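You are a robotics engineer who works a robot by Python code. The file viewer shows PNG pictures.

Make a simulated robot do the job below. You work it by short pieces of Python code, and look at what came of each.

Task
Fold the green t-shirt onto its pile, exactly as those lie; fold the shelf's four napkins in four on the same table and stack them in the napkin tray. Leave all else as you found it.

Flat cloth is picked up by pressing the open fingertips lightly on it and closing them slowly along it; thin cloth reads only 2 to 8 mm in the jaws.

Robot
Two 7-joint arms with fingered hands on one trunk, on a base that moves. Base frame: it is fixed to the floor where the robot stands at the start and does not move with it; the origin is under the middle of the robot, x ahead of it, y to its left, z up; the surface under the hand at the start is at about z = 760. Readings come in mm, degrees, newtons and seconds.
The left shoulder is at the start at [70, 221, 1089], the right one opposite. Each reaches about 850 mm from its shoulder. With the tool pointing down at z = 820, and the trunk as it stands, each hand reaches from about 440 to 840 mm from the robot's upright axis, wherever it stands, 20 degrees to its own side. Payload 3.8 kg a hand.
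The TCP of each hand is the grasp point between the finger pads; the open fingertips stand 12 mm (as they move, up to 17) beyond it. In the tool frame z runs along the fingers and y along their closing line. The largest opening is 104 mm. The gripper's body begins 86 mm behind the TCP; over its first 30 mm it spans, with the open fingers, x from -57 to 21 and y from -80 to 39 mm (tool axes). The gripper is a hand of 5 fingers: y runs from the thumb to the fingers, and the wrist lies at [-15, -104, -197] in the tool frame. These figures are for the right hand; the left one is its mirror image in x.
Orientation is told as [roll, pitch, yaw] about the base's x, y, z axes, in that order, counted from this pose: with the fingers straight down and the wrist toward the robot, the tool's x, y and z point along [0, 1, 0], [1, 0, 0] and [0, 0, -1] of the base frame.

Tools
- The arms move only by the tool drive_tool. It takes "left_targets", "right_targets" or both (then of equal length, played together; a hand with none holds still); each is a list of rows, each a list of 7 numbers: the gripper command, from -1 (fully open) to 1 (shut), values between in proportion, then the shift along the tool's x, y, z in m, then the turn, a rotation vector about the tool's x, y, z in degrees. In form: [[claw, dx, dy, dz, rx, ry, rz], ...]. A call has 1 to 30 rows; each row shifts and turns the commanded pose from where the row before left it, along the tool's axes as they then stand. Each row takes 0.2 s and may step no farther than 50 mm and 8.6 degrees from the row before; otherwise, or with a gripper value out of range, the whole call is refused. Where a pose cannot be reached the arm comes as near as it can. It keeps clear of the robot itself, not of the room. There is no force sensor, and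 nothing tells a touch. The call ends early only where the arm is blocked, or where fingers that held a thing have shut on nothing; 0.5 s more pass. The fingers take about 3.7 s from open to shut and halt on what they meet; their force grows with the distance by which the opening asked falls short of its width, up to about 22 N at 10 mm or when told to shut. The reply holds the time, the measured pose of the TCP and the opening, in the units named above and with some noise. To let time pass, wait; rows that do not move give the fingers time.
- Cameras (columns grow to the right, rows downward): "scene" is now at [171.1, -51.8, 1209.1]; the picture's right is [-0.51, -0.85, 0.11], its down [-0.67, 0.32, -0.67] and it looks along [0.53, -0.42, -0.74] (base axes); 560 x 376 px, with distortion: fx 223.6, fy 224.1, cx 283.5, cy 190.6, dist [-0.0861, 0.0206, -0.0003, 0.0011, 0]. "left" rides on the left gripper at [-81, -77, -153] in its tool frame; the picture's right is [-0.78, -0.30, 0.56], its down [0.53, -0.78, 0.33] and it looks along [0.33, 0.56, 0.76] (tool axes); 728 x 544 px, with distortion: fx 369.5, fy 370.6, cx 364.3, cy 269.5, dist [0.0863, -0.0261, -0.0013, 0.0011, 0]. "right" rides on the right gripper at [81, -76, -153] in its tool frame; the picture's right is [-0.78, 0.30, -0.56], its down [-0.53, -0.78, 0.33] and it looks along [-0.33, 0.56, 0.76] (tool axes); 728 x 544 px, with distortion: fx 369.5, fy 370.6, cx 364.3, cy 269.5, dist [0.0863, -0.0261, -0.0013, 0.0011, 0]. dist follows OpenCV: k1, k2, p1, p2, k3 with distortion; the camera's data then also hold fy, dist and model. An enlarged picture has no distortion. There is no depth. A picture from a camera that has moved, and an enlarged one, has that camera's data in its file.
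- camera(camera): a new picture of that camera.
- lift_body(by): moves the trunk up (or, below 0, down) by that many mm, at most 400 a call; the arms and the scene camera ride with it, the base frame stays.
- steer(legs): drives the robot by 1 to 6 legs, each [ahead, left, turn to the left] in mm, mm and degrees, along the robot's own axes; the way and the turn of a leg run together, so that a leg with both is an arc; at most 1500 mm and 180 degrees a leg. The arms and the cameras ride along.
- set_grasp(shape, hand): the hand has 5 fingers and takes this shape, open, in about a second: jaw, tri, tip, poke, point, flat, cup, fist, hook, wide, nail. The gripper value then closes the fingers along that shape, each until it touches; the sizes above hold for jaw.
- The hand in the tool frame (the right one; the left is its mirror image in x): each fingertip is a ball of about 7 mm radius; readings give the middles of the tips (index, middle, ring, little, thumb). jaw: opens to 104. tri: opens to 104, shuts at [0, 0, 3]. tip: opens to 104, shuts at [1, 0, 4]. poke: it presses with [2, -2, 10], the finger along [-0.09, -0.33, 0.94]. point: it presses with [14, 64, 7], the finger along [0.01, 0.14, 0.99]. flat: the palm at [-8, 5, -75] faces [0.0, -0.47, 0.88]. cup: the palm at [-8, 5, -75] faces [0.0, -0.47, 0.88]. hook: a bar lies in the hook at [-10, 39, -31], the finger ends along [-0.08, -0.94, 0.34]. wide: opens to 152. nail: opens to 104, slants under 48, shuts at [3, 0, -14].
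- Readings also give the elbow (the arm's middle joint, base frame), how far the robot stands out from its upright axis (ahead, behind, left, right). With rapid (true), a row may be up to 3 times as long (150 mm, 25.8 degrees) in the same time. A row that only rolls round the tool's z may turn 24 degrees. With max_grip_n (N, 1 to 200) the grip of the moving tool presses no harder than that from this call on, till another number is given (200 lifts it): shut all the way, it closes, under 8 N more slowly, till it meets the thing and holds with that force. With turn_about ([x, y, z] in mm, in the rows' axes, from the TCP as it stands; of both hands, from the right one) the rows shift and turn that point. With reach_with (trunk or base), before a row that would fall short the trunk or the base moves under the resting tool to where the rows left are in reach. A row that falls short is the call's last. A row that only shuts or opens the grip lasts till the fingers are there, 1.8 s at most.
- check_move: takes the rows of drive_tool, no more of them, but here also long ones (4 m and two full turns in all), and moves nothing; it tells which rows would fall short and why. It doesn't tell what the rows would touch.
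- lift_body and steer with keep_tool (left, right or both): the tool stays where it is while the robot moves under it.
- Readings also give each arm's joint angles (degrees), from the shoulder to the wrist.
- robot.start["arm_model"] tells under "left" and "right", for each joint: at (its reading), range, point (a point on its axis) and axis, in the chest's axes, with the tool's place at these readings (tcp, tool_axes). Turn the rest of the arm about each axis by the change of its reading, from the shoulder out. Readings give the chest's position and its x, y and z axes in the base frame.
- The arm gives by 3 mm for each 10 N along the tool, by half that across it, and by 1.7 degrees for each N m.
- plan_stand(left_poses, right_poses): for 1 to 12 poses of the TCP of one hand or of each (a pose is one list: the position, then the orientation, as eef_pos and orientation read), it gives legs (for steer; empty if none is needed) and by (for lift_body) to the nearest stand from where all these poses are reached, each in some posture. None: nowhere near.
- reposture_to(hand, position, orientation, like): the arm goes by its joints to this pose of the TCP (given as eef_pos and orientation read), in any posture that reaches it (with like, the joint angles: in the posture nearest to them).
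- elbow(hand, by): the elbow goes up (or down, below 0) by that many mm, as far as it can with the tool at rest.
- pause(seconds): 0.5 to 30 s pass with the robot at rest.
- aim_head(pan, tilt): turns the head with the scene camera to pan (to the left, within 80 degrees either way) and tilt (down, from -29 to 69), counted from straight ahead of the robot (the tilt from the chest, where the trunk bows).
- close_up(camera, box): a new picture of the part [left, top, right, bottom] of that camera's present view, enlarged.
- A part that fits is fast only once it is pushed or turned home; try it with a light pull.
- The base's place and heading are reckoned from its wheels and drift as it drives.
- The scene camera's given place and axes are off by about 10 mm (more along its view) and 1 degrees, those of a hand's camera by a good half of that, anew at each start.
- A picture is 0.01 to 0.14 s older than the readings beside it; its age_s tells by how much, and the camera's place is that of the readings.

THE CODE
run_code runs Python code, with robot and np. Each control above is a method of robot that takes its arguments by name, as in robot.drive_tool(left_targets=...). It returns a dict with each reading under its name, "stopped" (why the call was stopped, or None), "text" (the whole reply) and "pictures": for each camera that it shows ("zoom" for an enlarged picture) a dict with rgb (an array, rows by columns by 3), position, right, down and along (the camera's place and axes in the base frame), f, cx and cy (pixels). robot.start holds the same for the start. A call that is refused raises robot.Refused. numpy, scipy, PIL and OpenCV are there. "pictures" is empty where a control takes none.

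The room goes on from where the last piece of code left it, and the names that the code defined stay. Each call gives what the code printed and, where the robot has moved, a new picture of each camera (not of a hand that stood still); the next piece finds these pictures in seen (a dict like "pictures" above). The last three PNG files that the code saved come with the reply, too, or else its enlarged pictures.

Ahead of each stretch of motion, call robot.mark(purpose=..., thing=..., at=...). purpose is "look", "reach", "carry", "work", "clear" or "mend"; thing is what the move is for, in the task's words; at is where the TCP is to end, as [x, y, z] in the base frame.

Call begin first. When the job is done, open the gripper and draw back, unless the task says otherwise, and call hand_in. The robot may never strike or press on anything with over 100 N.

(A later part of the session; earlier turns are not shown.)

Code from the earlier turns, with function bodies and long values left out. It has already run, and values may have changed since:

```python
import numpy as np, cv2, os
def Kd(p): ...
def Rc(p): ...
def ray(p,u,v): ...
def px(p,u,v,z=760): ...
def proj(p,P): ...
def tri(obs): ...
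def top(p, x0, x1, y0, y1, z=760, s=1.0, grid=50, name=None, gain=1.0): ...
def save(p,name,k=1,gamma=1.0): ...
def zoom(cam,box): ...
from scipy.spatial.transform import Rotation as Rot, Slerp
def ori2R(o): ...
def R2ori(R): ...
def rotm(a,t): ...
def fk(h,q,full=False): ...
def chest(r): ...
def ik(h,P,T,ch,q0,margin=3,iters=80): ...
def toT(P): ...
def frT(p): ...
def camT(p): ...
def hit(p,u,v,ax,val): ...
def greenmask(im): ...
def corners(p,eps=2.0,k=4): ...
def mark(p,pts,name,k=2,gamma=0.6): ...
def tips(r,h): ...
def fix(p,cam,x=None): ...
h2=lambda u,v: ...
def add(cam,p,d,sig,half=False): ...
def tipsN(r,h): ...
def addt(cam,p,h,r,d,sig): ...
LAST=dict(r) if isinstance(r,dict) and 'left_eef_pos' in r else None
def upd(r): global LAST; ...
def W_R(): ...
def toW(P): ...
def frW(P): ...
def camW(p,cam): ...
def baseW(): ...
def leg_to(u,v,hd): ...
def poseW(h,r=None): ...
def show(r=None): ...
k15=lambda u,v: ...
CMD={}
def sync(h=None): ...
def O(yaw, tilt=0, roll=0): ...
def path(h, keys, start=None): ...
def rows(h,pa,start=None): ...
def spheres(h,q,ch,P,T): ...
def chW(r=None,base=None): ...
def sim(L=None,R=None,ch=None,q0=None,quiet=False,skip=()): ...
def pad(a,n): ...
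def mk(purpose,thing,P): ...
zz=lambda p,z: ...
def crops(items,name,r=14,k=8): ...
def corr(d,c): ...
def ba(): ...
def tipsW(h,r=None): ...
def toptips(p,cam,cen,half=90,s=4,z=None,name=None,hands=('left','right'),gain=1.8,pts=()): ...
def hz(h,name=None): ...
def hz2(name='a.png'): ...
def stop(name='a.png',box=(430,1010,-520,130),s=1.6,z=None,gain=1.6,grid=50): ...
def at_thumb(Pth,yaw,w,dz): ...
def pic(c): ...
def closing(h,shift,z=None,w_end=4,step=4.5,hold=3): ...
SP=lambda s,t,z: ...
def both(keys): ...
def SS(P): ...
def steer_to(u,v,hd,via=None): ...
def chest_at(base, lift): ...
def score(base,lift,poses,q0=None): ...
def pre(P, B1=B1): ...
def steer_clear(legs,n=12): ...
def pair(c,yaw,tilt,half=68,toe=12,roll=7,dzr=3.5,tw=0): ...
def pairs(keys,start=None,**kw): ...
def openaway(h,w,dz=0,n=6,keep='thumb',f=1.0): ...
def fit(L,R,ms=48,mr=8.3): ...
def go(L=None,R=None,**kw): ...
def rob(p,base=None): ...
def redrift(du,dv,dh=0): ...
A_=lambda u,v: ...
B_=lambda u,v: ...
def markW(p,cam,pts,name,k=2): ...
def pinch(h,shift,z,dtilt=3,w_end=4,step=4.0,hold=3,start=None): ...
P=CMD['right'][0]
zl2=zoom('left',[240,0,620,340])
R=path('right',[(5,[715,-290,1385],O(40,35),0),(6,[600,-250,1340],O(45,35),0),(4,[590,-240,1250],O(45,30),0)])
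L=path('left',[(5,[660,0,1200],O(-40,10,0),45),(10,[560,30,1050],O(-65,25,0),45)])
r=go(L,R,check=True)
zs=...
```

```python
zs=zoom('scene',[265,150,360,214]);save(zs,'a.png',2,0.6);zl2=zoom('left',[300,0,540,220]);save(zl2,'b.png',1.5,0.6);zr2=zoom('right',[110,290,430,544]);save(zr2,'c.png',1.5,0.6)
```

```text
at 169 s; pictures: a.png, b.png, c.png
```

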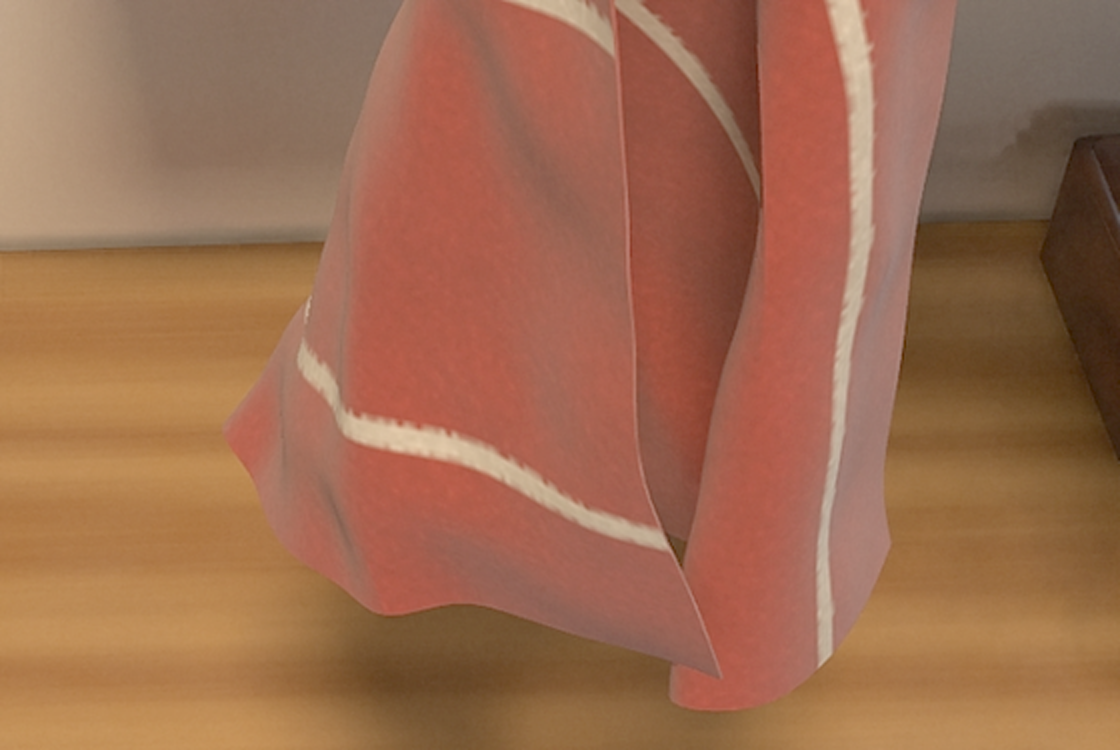

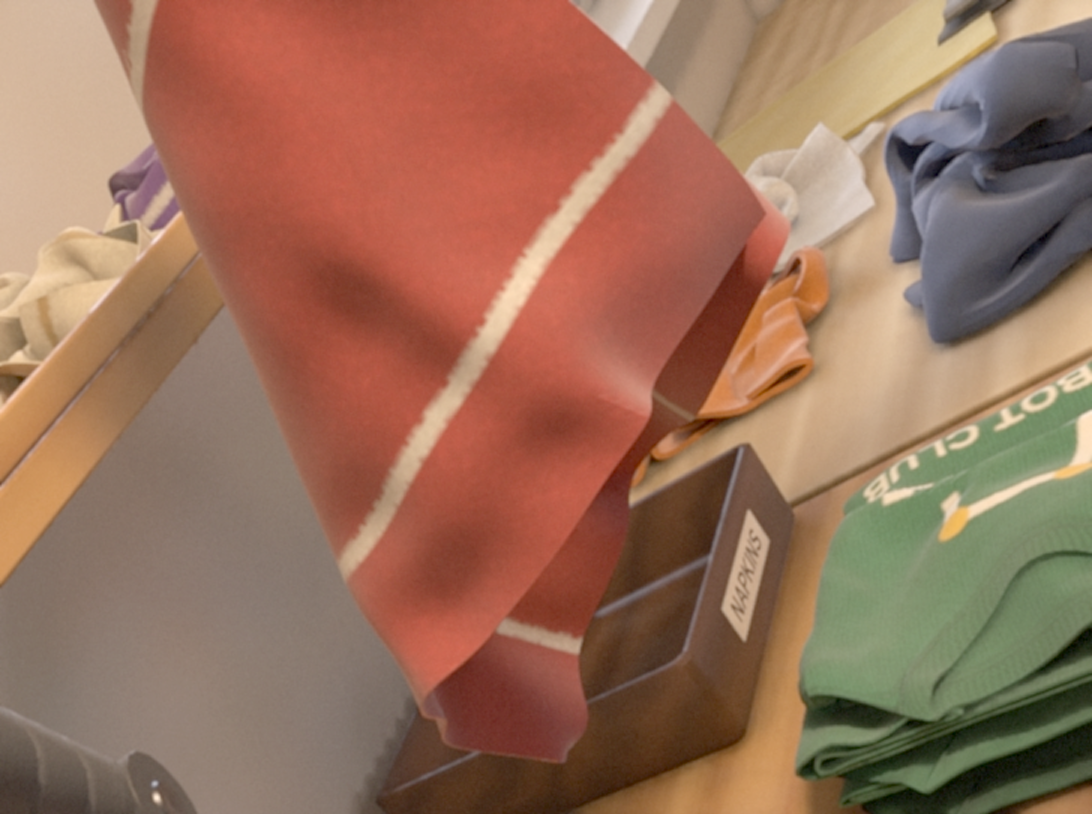

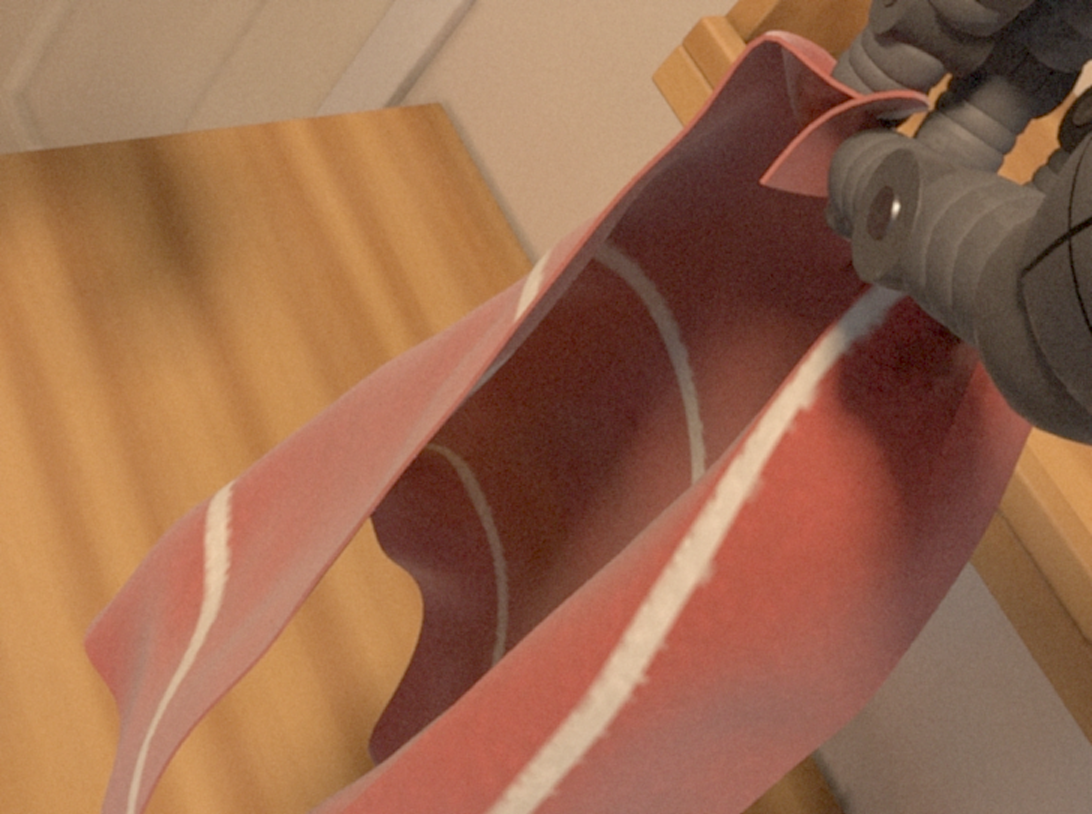

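```python
cs=camW(zs,'scene');cl=camW(zl2,'left');N={}
for nm,a,b in (('B',(720,678),(765,210)),('stripe',(665,542),(660,92)),('bump',(385,612),(648,408)),('fold',(224,432),(422,705))):
    X,e=tri([(cs,*h2(*a)),(cl,*k15(*b))]);N[nm]=X;print(nm,X,e)
e1=N['stripe']-N['B'];e2=N['bump']-N['B'];print(np.linalg.norm(e1),np.linalg.norm(e2),np.linalg.norm(N['B']-CMD['right'][0]))
e1/=np.linalg.norm(e1);e2/=np.linalg.norm(e2);n=np.cross(e2,-e1);n/=np.linalg.norm(n);print(e1.round(2),e2.round(2),n.round(2),np.degrees(np.arctan2(n[1],n[0])))
```

```text
B [ 539.9 -259.9 1051.1] [0.9, 0.9]
stripe [ 542.3 -244.9 1089.1] [0.1, 0.1]
bump [ 564.4 -199.2 1044.3] [1.1, 1.1]
fold [ 644.2 -171.8 1014.9] [0.2, 0.2]
40.92383168766091 65.81018158309547 206.07578702991776
[0.06 0.37 0.93] [ 0.37  0.92 -0.1 ] [-0.93  0.36 -0.09] 158.52992267253836
at 169 s; pictures: none, as the robot has not moved
```

```python
def HS_(h,head,down=15,lean=0):
    # handshake pose: tool z heads along 'head', pitched down; the fingers on the hand's own outer side
    a=np.radians(head);d=np.radians(down);z=np.array([np.cos(a)*np.cos(d),np.sin(a)*np.cos(d),-np.sin(d)])
    y=np.array([-np.sin(a),np.cos(a),0])*(1 if h=='left' else -1);x=np.cross(y,z)
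    return np.array([x,y,z]).T@Rot.from_euler('z',lean,degrees=True).as_matrix()
def interp_keys(T0,T1,fs): return Slerp([0,1],Rot.from_matrix([T0,T1]))(fs).as_matrix()
sync();CMD['right'][2]=0;CMD['left'][2]=45
TB=HS_('left',-20,22);print(np.degrees(Rot.from_matrix(CMD['left'][1].T@TB).magnitude()))
Bp=np.array([614,-60,971.])
Tm=interp_keys(CMD['left'][1],TB,[0.5])[0]
L=path('left',[(8,[530,50,1000],Tm,40),(8,Bp-TB[:,2]*75,TB,36)])
R=path('right',[(8,[625,-170,1205],O(10,28),0),(8,[650,-100,1170],O(-25,25),0)])
sim(L+path('left',[(5,Bp+TB[:,2]*12,None,None)],start=L[-1]),R);r=go(L,R,check=True)
```

```text
130.19193891985176
ik {'left': (np.float64(0.3), 9), 'right': (np.float64(0.1), 15)} near {} {'left': [-17, -20, -16, 105, -79, -34, 136], 'right': [84, 5, -85, 93, 22, -112, 97]}
every row is in reach
left fingertips at the last pose, as now bent (base frame): [[531.0, -186.0, 1003.0], [526.0, -181.0, 987.0], [518.0, -175.0, 973.0], [506.0, -164.0, 963.0], [492.0, -231.0, 998.0]]
right fingertips at the last pose, as now bent (base frame): [[598.0, -301.0, 1171.0], [586.0, -313.0, 1171.0], [570.0, -321.0, 1172.0], [558.0, -329.0, 1184.0], [585.0, -295.0, 1168.0]]
at 169 s; pictures: scene
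```

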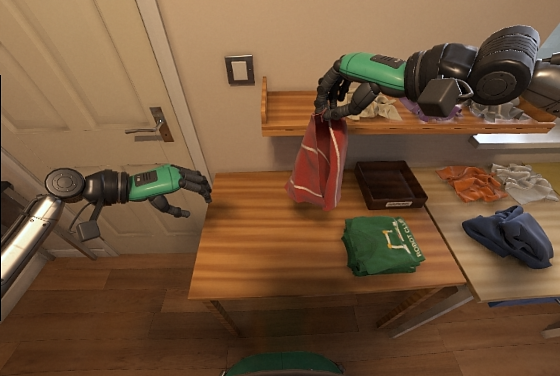

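```python
TB=HS_('left',-30,30);Bp=np.array([612,-65,985.])
Tm=interp_keys(CMD['left'][1],TB,[0.5])[0]
L=path('left',[(8,[535,40,1030],Tm,40),(8,Bp-TB[:,2]*80,TB,40)])
R=path('right',[(8,[625,-170,1215],O(12,28),0),(8,[652,-102,1185],O(-20,25),0)])
sim(L+path('left',[(5,Bp+TB[:,2]*12,None,None)],start=L[-1]),R);r=go(L,R,check=True)
if r['text'].startswith('every row'):
    mk('reach','red napkin',Bp);go(L,R);show()
    zs=zoom('scene',[170,110,360,290]);save(zs,'a.png',2,0.6)
```

```text
ik {'left': (np.float64(0.3), 12), 'right': (np.float64(0.0), 20)} near {} {'left': [-18, -20, -15, 113, -50, -35, 99], 'right': [77, 7, -77, 97, 13, -111, 86]}
every row is in reach
left fingertips at the last pose, as now bent (base frame): [[539.0, -186.0, 1028.0], [534.0, -179.0, 1013.0], [526.0, -170.0, 1000.0], [515.0, -156.0, 993.0], [493.0, -223.0, 1023.0]]
right fingertips at the last pose, as now bent (base frame): [[600.0, -302.0, 1186.0], [589.0, -315.0, 1186.0], [574.0, -325.0, 1187.0], [563.0, -334.0, 1199.0], [586.0, -298.0, 1183.0]]
left at [ 551.9  -30.5 1025.6] off [-0.1 -0.2  0.6] 0.4 w 40.4
right at [ 652.6 -101.9 1185. ] off [0.6 0.1 0. ] 0.2 w 5.6
left [ 551.9  -30.5 1025.6] [-60.    0.3  60.3] w 40.4 q [-23, 8, -25, 133, -45, -55, 114]
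right [ 652.6 -101.9 1185. ] [  0.2 -24.9 -20.1] w 5.6 q [78, 7, -77, 97, 14, -111, 87]
base [ 129.8 -145.8   -0.2] chest [ 108. -145. 1314.] pitch 0.9 travel [-384.0, 72.0] t 175.5
at 176 s; pictures: scene, right, left, a.png
```

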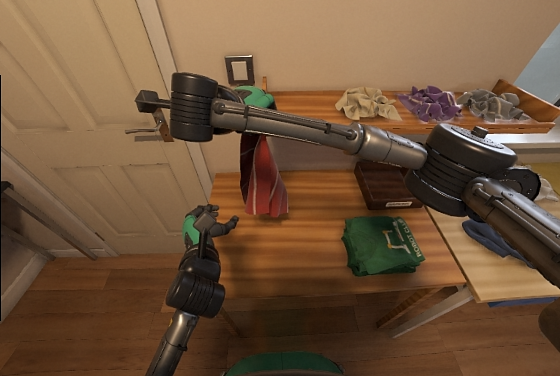

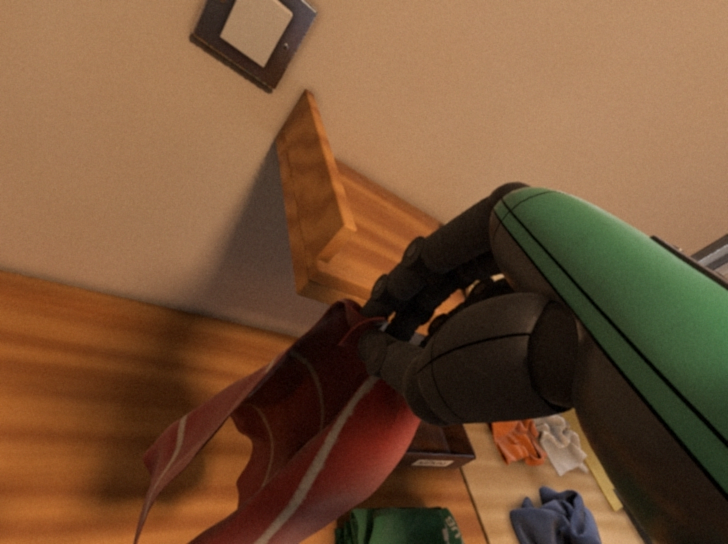

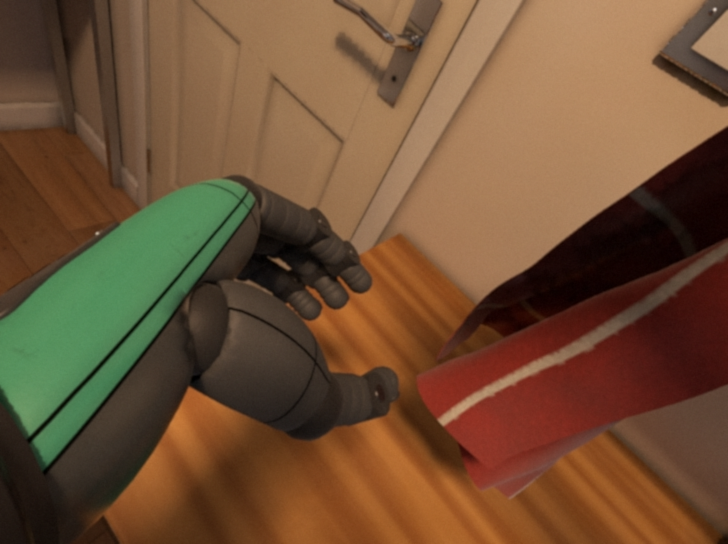

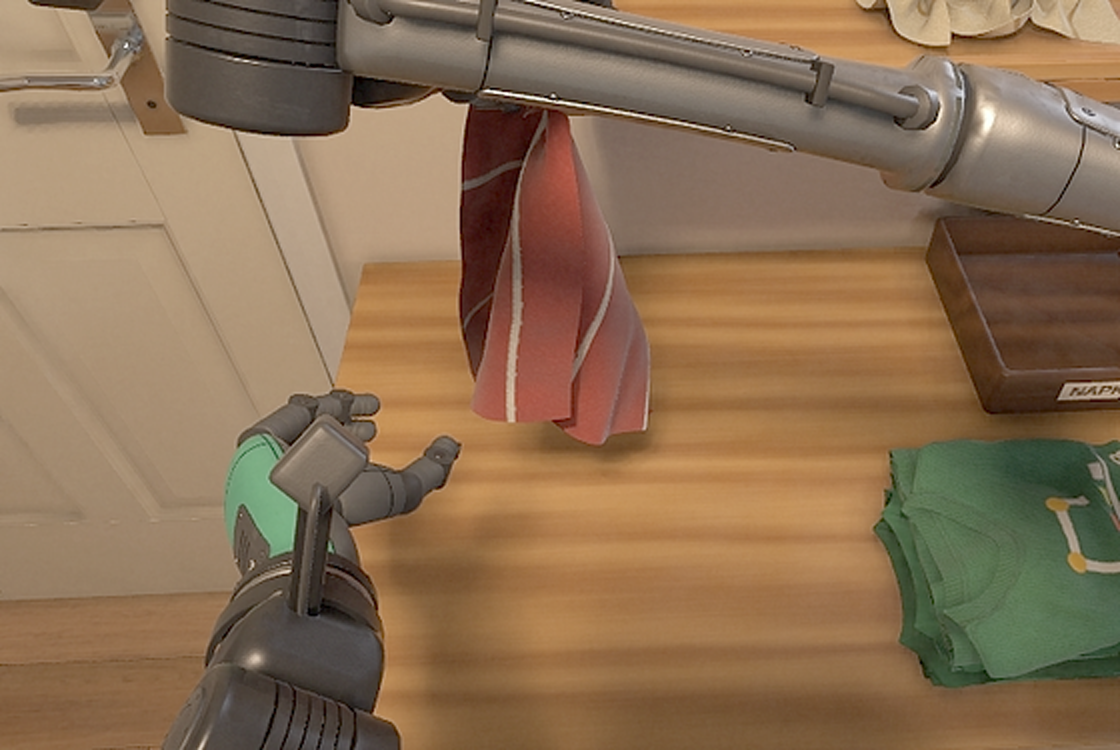

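```python
import inspect
pl=pic('left'); ps=pic('scene'); pr=pic('right')
save(pl,'l.png',1.5,0.7); save(ps,'s.png',2,0.8); save(pr,'r.png',1.5,0.7)
show()
```

```text
left [ 551.9  -30.5 1025.6] [-60.    0.3  60.3] w 40.4 q [-23, 8, -25, 133, -45, -55, 114]
right [ 652.6 -101.9 1185. ] [  0.2 -24.9 -20.1] w 5.6 q [78, 7, -77, 97, 14, -111, 87]
base [ 129.8 -145.8   -0.2] chest [ 108. -145. 1314.] pitch 0.9 travel [-384.0, 72.0] t 175.5
at 178 s; pictures: l.png, s.png, r.png
```

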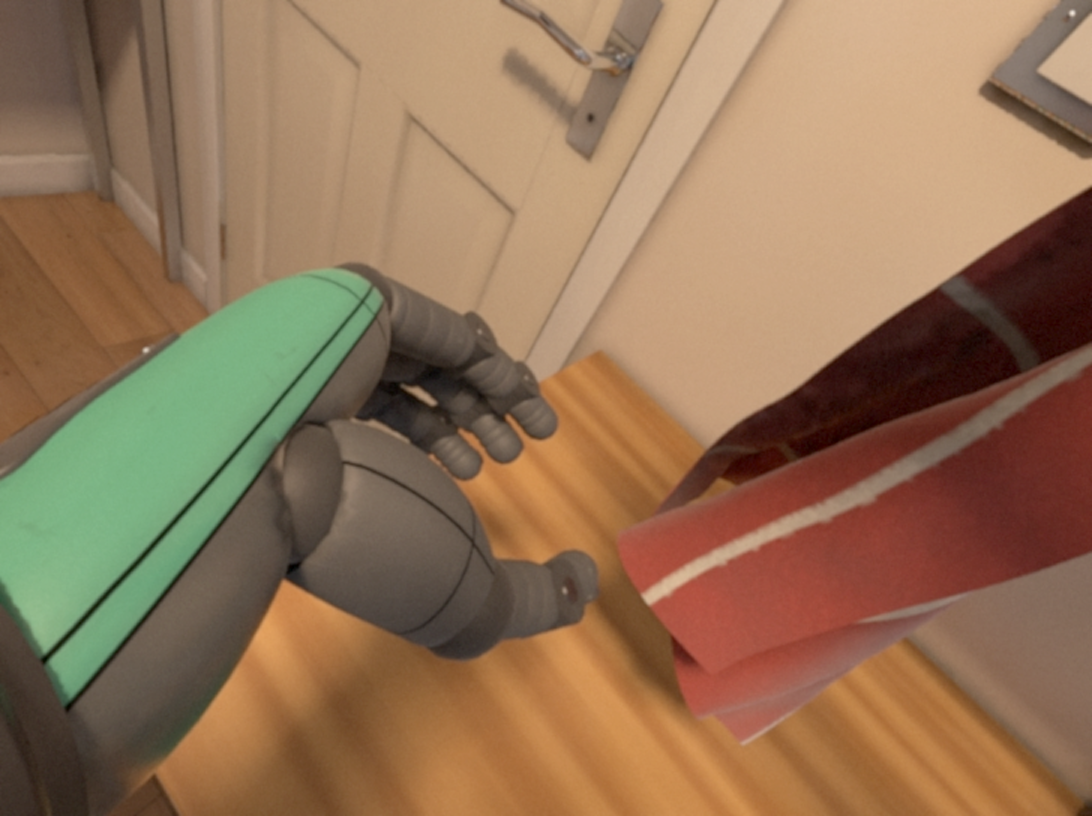

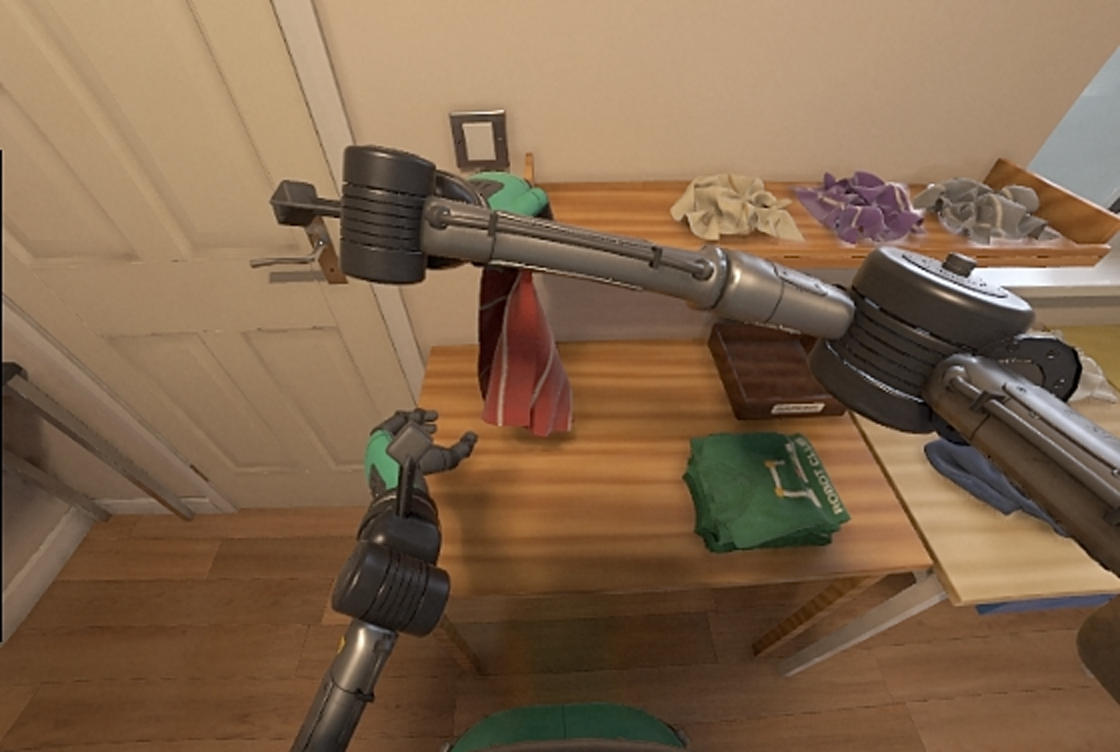

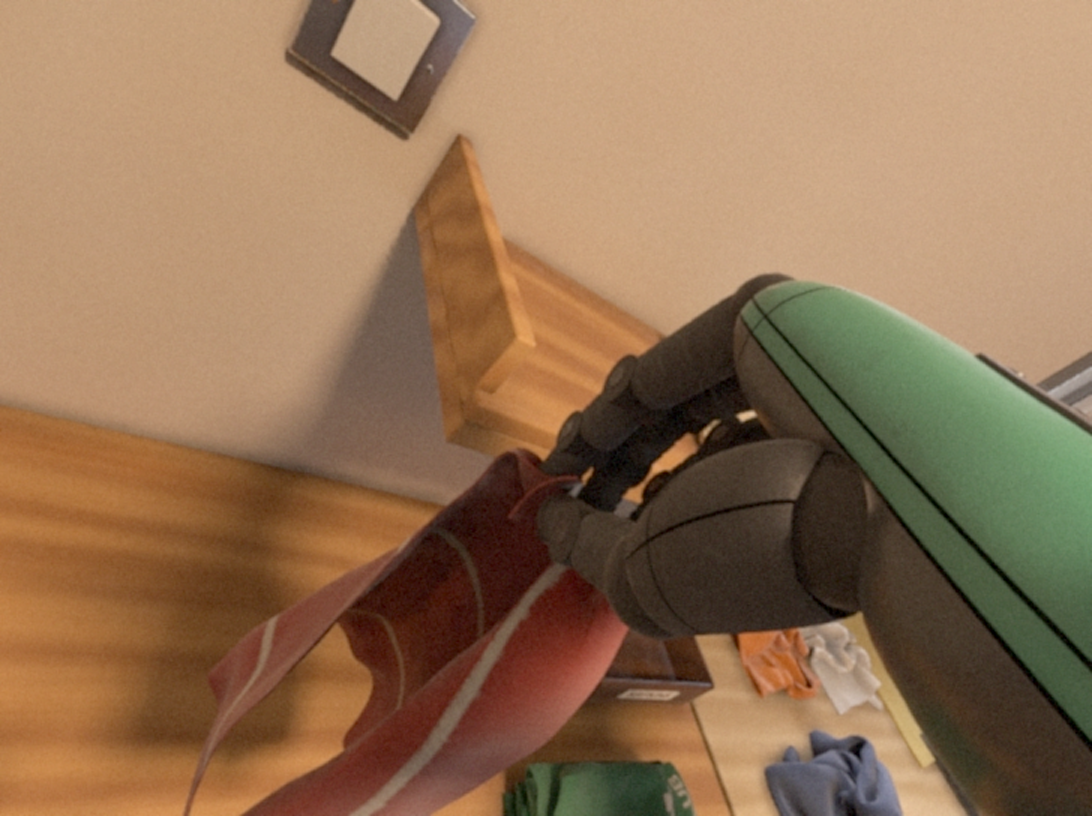

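```python
zl=zoom('left',[360,220,620,510]); 
zs=zoom('scene',[215,120,315,230])
zr=zoom('right',[90,290,420,544])
def sv(z,name,g=0.7):
    save(z,name,1,g); print(name,z['rgb'].shape)
sv(zl,'zl.png'); sv(zs,'zs.png'); sv(zr,'zr.png')
print(type(zl), zl.keys())
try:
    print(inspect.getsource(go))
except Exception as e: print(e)
print(CMD)
```

```text
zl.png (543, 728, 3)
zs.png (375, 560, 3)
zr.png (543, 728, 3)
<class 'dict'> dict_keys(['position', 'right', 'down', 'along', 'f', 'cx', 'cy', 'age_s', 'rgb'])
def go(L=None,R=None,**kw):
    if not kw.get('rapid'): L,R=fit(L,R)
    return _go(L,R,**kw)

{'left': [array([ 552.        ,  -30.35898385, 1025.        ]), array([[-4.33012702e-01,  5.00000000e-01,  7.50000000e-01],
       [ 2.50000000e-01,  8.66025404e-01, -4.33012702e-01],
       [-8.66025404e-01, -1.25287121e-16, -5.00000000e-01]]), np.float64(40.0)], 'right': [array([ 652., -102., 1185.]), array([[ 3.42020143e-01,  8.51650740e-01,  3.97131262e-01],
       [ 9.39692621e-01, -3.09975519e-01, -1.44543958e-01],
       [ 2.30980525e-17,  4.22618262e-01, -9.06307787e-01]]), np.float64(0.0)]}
at 178 s; pictures: zl.png, zs.png, zr.png
```

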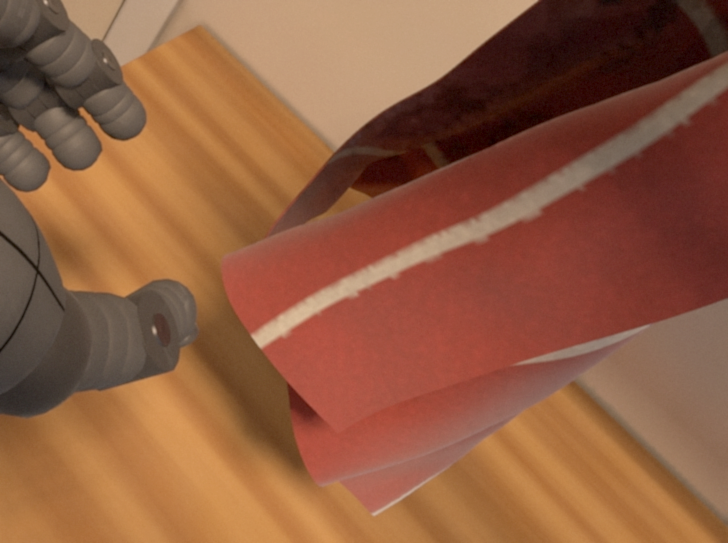

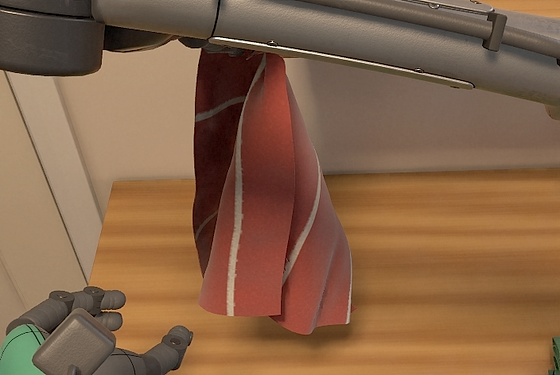

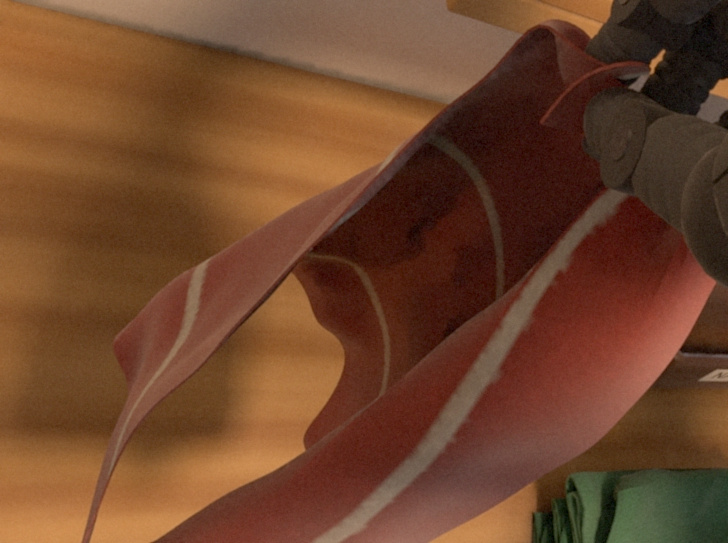

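```python
cl=camW(zl,'left');cs=camW(zs,'scene');cr=camW(zr,'right')
print('D',tri([(cl,338,433),(cs,281,316)]))
print('D stripe',tri([(cl,257,342),(cs,231,316)]))
print('flute left',tri([(cl,224,258),(cs,199,303)]))
print('SB',tri([(cl,335,155),(cs,195,238),(cr,113,460)]), tri([(cl,335,155),(cr,113,460)]),tri([(cs,195,238),(cr,113,460)]))
print('SA',tri([(cl,680,0),(cs,195,121),(cr,430,137)]),tri([(cs,195,121),(cr,430,137)]))
print('tip',tri([(cl,270,237),(cs,203,275),(cr,85,543)]),tri([(cl,270,237),(cr,85,543)]))
print('C?',tri([(cl,373,516),(cs,350,324)]),'fl2',tri([(cl,320,484),(cs,305,335)]))
print(tipsW('left').round(0)); print(tipsW('right').round(0))
print(cl['position'],cs['position'],cr['position'])
```

```text
D (array([ 591.3, -119.8,  977.1]), [0.5, 0.5])
D stripe (array([586.8, -82.9, 984.4]), [0.0, 0.0])
flute left (array([600.2, -58. , 985. ]), [0.2, 0.2])
SB (array([ 640.7,  -57.6, 1016.4]), [1.9, 2.3, 0.9]) (array([ 641.9,  -58.4, 1016.3]), [0.9, 0.9]) (array([ 641.3,  -56.8, 1014.6]), [1.3, 1.3])
SA (array([ 666.5,  -83.1, 1119.4]), [10.4, 18.4, 18.0]) (array([ 658.4,  -76.1, 1132. ]), [16.6, 16.6])
tip (array([630. , -61.7, 981.3]), [3.2, 3.4, 1.5]) (array([632.6, -64.2, 976.1]), [0.3, 0.3])
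C? (array([ 640.6, -175.9,  897.5]), [0.9, 0.9]) fl2 (array([ 601.8, -136.9,  937.5]), [1.0, 1.0])
[[ 5.710e+02 -1.000e+01  1.029e+03]
 [ 5.640e+02 -6.000e+00  1.013e+03]
 [ 5.530e+02  1.000e+00  1.002e+03]
 [ 5.380e+02  1.100e+01  9.940e+02]
 [ 5.410e+02 -5.600e+01  1.024e+03]]
[[ 666. -100. 1186.]
 [ 659. -116. 1186.]
 [ 647. -130. 1187.]
 [ 639. -142. 1199.]
 [ 651. -101. 1183.]]
[ 434.97611431  -54.48127412 1165.35019816] [ 240.2881743  -149.01013291 1436.90196312] [ 561.3638498    13.33894657 1285.12784727]
at 178 s; pictures: none, as the robot has not moved
```

```python
def match(c1,pts1,c2,poly):
    poly=np.array(poly,float);dense=np.concatenate([np.linspace(poly[i],poly[i+1],30) for i in range(len(poly)-1)])
    for p in pts1:
        best=min(((tri([(c1,*p),(c2,*q)]),q) for q in dense),key=lambda t:t[0][1][0])
        print(p,'->',best[1].round(),best[0])
print('stripe');match(cs,[(195,238),(200,228),(208,219),(217,212)],cr,[(113,460),(135,405),(165,365),(185,330),(197,290),(205,262)])
print('stripe L');match(cl,[(335,155),(355,149),(380,150),(400,152)],cr,[(113,460),(135,405),(165,365),(185,330),(197,290),(205,262)])
print('bottom');match(cl,[(285,228),(310,217),(330,205),(352,187)],cr,[(85,543),(110,440),(130,385),(115,345),(140,310),(190,268)])
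print('edge');match(cs,[(195,100),(194,160),(193,215),(197,250),(203,275)],cr,[(520,40),(430,130),(300,255),(215,350),(150,410),(115,460),(85,543)])
zl2=zoom('left',[410,280,530,370]);sv(zl2,'zl2.png',0.6)
zr2=zoom('right',[100,380,300,544]);sv(zr2,'zr2.png',0.7)
```

```text
stripe
(195, 238) -> [113. 460.] (array([ 641.3,  -56.8, 1014.6]), [1.3, 1.3])
(200, 228) -> [124. 432.] (array([ 648.5,  -59.3, 1016.6]), [0.1, 0.1])
(208, 219) -> [147. 388.] (array([ 660.5,  -64.4, 1014.3]), [0.0, 0.0])
(217, 212) -> [170. 357.] (array([ 670.6,  -70.4, 1011.5]), [0.1, 0.1])
stripe L
(335, 155) -> [120. 443.] (array([ 646.7,  -59.4, 1013.3]), [0.0, 0.0])
(355, 149) -> [139. 399.] (array([ 657.9,  -62.9, 1013.2]), [0.0, 0.0])
(380, 150) -> [168. 359.] (array([ 669.4,  -69.7, 1012.7]), [0.0, 0.0])
(400, 152) -> [190. 312.] (array([ 686.2,  -76.3, 1007.4]), [0.0, 0.0])
bottom
(285, 228) -> [ 98. 490.] (array([647.1, -66.4, 971.5]), [0.1, 0.1])
(310, 217) -> [116. 346.] (array([704. , -73.7, 936. ]), [0.0, 0.0])
(330, 205) -> [132. 321.] (array([709.9, -75.9, 945.1]), [0.1, 0.1])
(352, 187) -> [150. 301.] (array([710. , -76.5, 961.6]), [0.1, 0.1])
edge
(195, 100) -> [358. 199.] (array([ 658.7,  -70.7, 1129.8]), [0.1, 0.1])
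(194, 160) -> [244. 317.] (array([ 651.2,  -64.2, 1083.6]), [0.2, 0.2])
(193, 215) -> [139. 426.] (array([ 643.4,  -57.2, 1036.2]), [0.0, 0.0])
(197, 250) -> [ 97. 509.] (array([ 632.4,  -57.3, 1009.3]), [0.0, 0.0])
(203, 275) -> [ 85. 543.] (array([629.4, -60.2, 984.9]), [1.8, 1.8])
zl2.png (543, 728, 3)
zr2.png (543, 728, 3)
at 178 s; pictures: zl2.png, zr2.png
```

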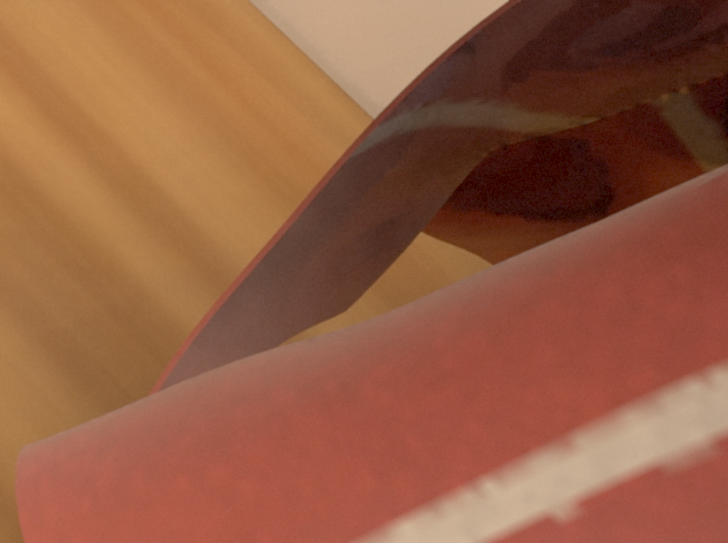

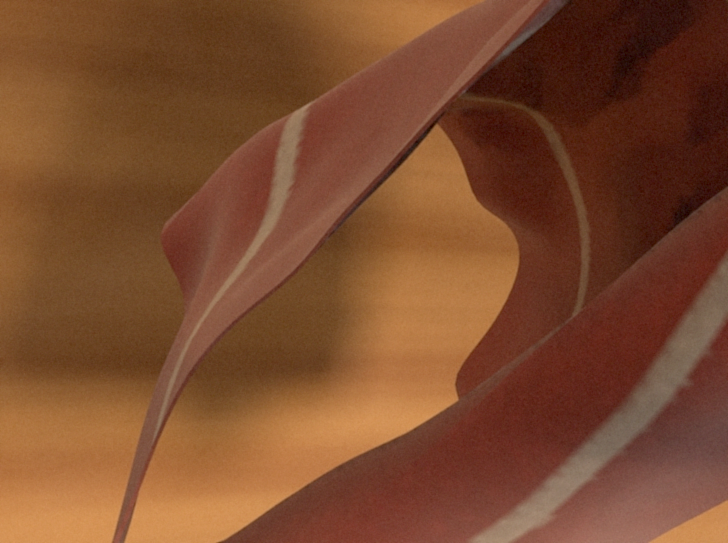

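```python
def thp(Pth,T,w): return np.array(Pth,float)-T@np.array([0,-(w+15)/2,3.0])
T1=HS_('left',-55,30);T2=HS_('left',-50,30)
L=path('left',[(4,thp([604,-36,1004],T1,36),T1,36),(3,thp([619,-69,993],T1,36),T1,36),(3,thp([639,-74,989],T2,36),T2,36)])
sim(L,None)
mk('reach','red napkin',L[-1][0])
r=go(L,None)
print(tipsW('left').round(0))
zl=zoom('left',[280,190,560,470]);zs=zoom('scene',[205,140,315,230]);zr=zoom('right',[60,330,360,544])
sv(zl,'zl.png'); sv(zs,'zs.png'); sv(zr,'zr.png')
```

```text
ik {'left': (np.float64(0.3), 7), 'right': (0, 0)} near {} {'left': [0, 20, -23, 112, -10, -41, 101], 'right': [78, 7, -77, 97, 14, -111, 87]}
left at [656.9 -55.9 990.5] off [ 0.  -0.3  0. ] 0.2 w 36.0
[[680. -45. 995.]
 [675. -39. 980.]
 [668. -30. 968.]
 [658. -13. 960.]
 [638. -75. 990.]]
zl.png (543, 728, 3)
zs.png (375, 560, 3)
zr.png (543, 728, 3)
at 181 s; pictures: scene, left, zl.png, zs.png, zr.png
```

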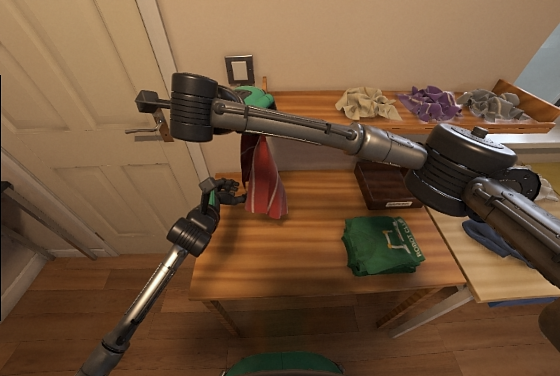

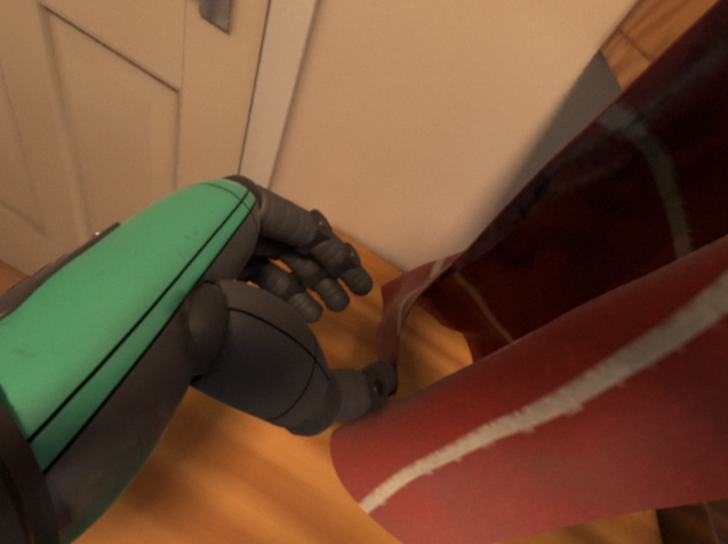

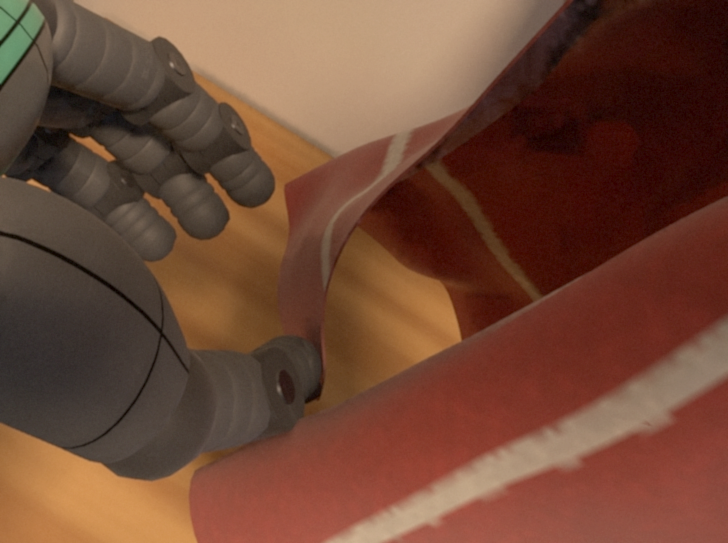

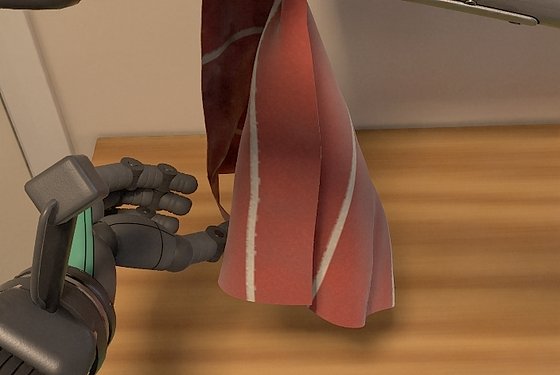

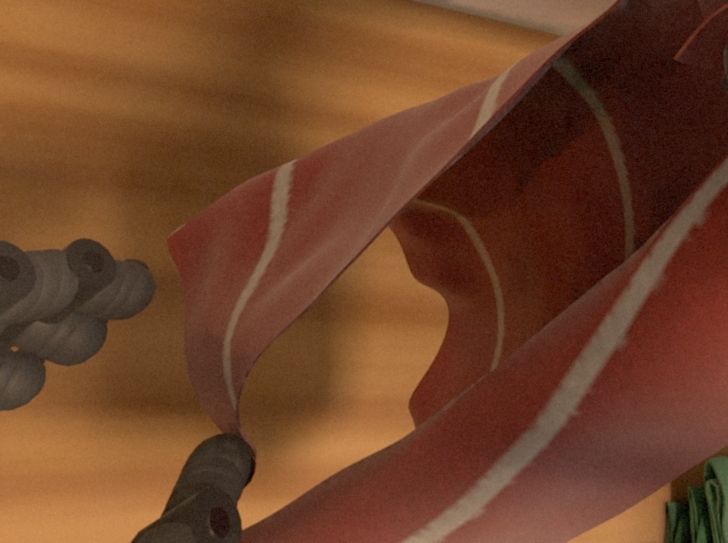

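```python
cl=camW(zl,'left');cs=camW(zs,'scene');cr=camW(zr,'right')
tp=tipsW('left')
for c,n in ((cl,'l'),(cs,'s'),(cr,'r')): print(n,proj(c,tp[[0,1,4]]).round(0).tolist())
print('idx',tri([(cl,247,182),(cs,185,184),(cr,128,288)]))
print('thumb',tri([(cl,298,364),(cr,226,462)]))
print('SB',tri([(cl,324,285),(cr,234,408)]))
print('B',tri([(cl,315,400),(cr,254,462)]))
print('bump',tri([(cl,286,185),(cr,167,238)]))
print('flute',tri([(cl,192,480),(cs,219,285)]))
match(cl,[(345,235),(330,275),(323,310),(322,340)],cr,[(390,225),(300,310),(250,365),(238,405),(240,432),(255,455)])
match(cl,[(287,250),(279,290),(285,330)],cr,[(167,238),(186,290),(187,360),(200,405),(222,432)])
zl2=zoom('left',[350,320,430,420]);sv(zl2,'zl2.png',0.6)
p0=proj(camW(pic('right'),'right'),tp[4])[0];zr2=zoom('right',[p0[0]-45,p0[1]-60,p0[0]+45,min(544,p0[1]+30)]);sv(zr2,'zr2.png',0.6)
```

```text
l [[255.0, 178.0], [207.0, 210.0], [294.0, 367.0]]
s [[190.0, 184.0], [183.0, 206.0], [232.0, 234.0]]
r [[133.0, 312.0], [84.0, 355.0], [225.0, 490.0]]
idx (array([687.5, -42.6, 987.5]), [2.5, 2.7, 2.2])
thumb (array([648.1, -78.1, 977.9]), [0.4, 0.4])
SB (array([ 653.6,  -71. , 1002.3]), [0.2, 0.2])
B (array([651.9, -90.1, 962.9]), [0.3, 0.3])
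bump (array([714.3, -56.1, 966.6]), [0.2, 0.2])
flute (array([610.9, -66.6, 972.8]), [0.4, 0.4])
(345, 235) -> [243. 387.] (array([ 652. ,  -66.7, 1021.3]), [0.0, 0.0])
(330, 275) -> [239. 401.] (array([ 654. ,  -70.8, 1005.9]), [0.0, 0.0])
(323, 310) -> [243. 390.] (array([665.2, -78.9, 980.8]), [0.0, 0.0])
(322, 340) -> [252. 363.] (array([685.9, -92.2, 943.3]), [0.0, 0.0])
(287, 250) -> [189. 366.] (array([668.2, -61.8, 990.1]), [0.0, 0.0])
(279, 290) -> [191. 372.] (array([675. , -68.5, 966.4]), [0.0, 0.0])
(285, 330) -> [208. 414.] (array([663.6, -74.5, 966.9]), [0.0, 0.0])
zl2.png (543, 728, 3)
zr2.png (543, 728, 3)
at 181 s; pictures: zl2.png, zr2.png
```

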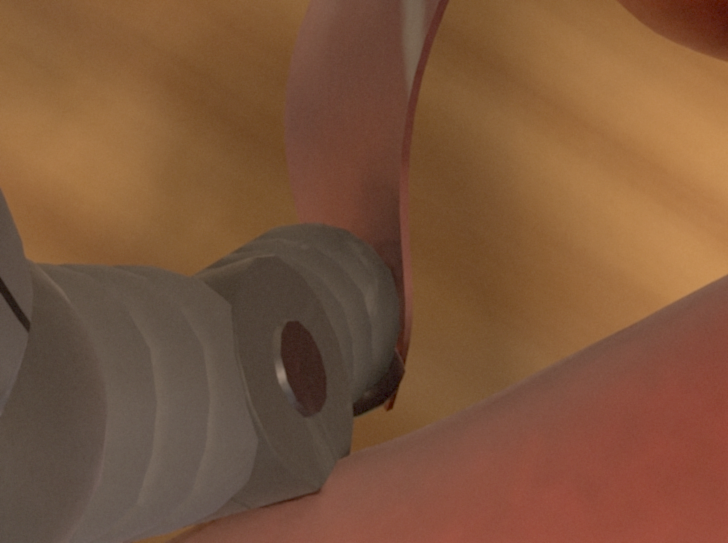

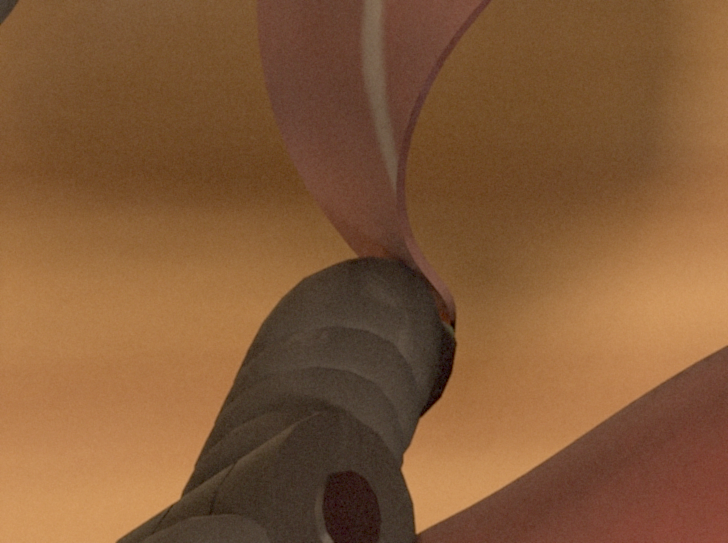

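```python
T3=HS_('left',-35,28)
L=path('left',[(4,thp([604,-78,990],T3,36),T3,36)])
sim(L,None)
mk('mend','red napkin',L[-1][0])
r=go(L,None)
print(tipsW('left').round(0))
zl=zoom('left',[280,190,560,470]);zs=zoom('scene',[205,140,315,230]);zr=zoom('right',[60,330,360,544])
sv(zl,'zl.png'); sv(zs,'zs.png'); sv(zr,'zr.png')
```

```text
ik {'left': (np.float64(0.0), 3), 'right': (0, 0)} near {} {'left': [-12, 6, -23, 118, -39, -46, 115], 'right': [78, 7, -77, 97, 14, -111, 87]}
left at [616.8 -55.7 991.4] off [ 0.4 -0.1 -0. ] 0.2 w 36.0
[[636. -39. 996.]
 [630. -34. 981.]
 [622. -28. 968.]
 [607. -14. 960.]
 [604. -79. 991.]]
zl.png (543, 728, 3)
zs.png (375, 560, 3)
zr.png (543, 728, 3)
at 183 s; pictures: scene, left, zl.png, zs.png, zr.png
```

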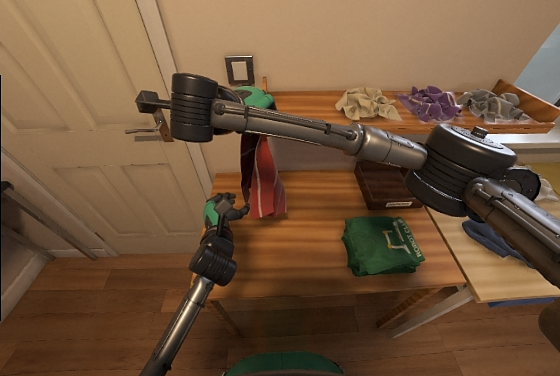

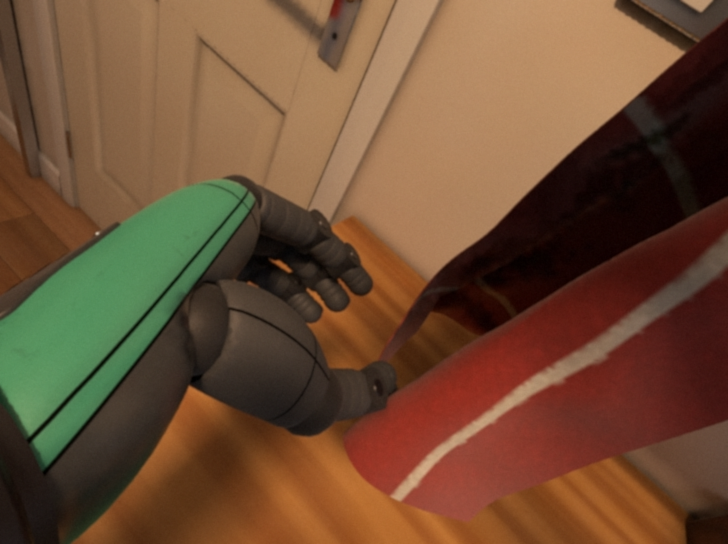

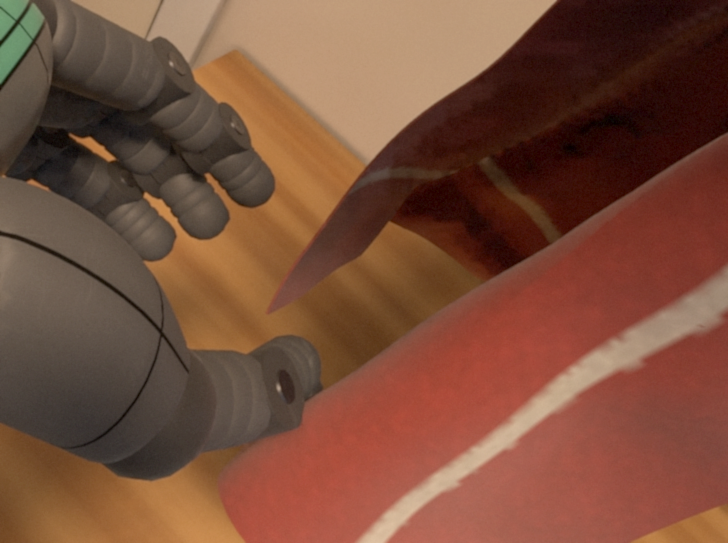

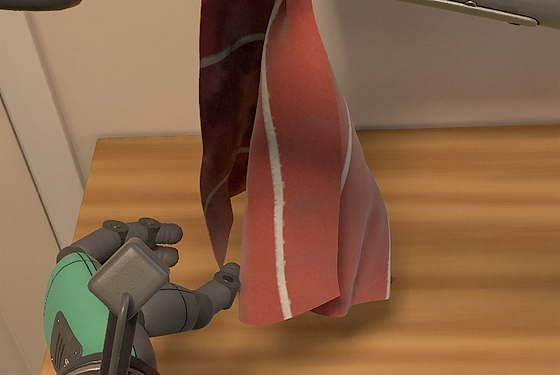

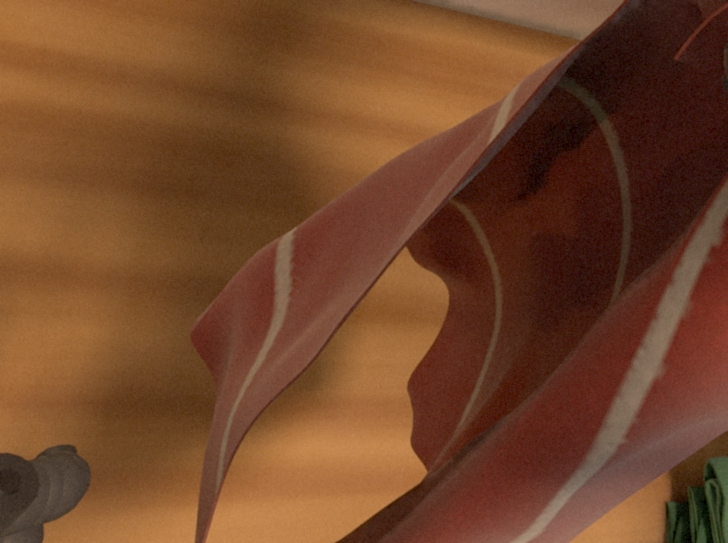

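```python
cl=camW(zl,'left');cs=camW(zs,'scene');cr=camW(zr,'right')
tp=tipsW('left')
for c,n in ((cl,'l'),(cs,'s'),(cr,'r')): print(n,proj(c,tp[[0,1,4]]).round(0).tolist())
print('idx',tri([(cl,250,180),(cs,172,234),(cr,62,478)]),tri([(cl,250,180),(cs,172,234)]))
print('thumb',tri([(cl,296,362),(cs,230,272)]))
print('SB',tri([(cl,355,184),(cs,203,206),(cr,217,490)]),tri([(cl,355,184),(cs,203,206)]))
print('B',tri([(cl,268,313),(cs,222,267)]))
print('kink',tri([(cl,360,254),(cs,232,222)]))
print(tp.round(0))
```

```text
l [[255.0, 178.0], [207.0, 209.0], [294.0, 367.0]]
s [[174.0, 233.0], [170.0, 256.0], [235.0, 275.0]]
r [[67.0, 503.0], [18.0, 558.0], [224.0, 655.0]]
idx (array([642.9, -36.9, 988.3]), [0.3, 1.4, 1.5]) (array([637.1, -37.6, 993.6]), [0.5, 0.5])
thumb (array([ 597.1,  -77.5, 1001.5]), [0.4, 0.4])
SB (array([ 629.3,  -61.6, 1024.7]), [2.1, 1.7, 1.0]) (array([ 643.1,  -59.4, 1012.2]), [0.5, 0.5])
B (array([632.6, -65.8, 964.4]), [0.0, 0.0])
kink (array([652.4, -73.6, 987. ]), [0.3, 0.3])
[[636. -39. 996.]
 [630. -34. 981.]
 [622. -28. 968.]
 [607. -14. 960.]
 [604. -79. 991.]]
at 183 s; pictures: none, as the robot has not moved
```

```python
SB=tri([(cl,355,184),(cs,203,206),(cr,222,515)]);print(SB)
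o,d=ray(cl,268,313)
for s in range(220,290,8):
    X=o+d*s;print(s,X.round(0),round(np.linalg.norm(X-SB[0])),(proj(cr,X)[0]-[5,25]).round(0),proj(cs,X)[0].round(0))
```

```text
(array([ 623.6,  -62.2, 1029.6]), [2.6, 2.6, 0.8])
220 [636. -66. 960.] 71 [143. 512.] [223. 267.]
228 [642. -66. 954.] 78 [139. 496.] [225. 267.]
236 [647. -66. 948.] 85 [136. 481.] [226. 266.]
244 [652. -66. 942.] 92 [132. 467.] [228. 266.]
252 [657. -66. 936.] 100 [129. 453.] [229. 266.]
260 [662. -66. 929.] 107 [126. 440.] [230. 266.]
268 [668. -66. 923.] 115 [124. 427.] [232. 266.]
276 [673. -65. 917.] 123 [121. 415.] [233. 265.]
284 [678. -65. 911.] 130 [118. 404.] [234. 265.]
at 183 s; pictures: none, as the robot has not moved
```

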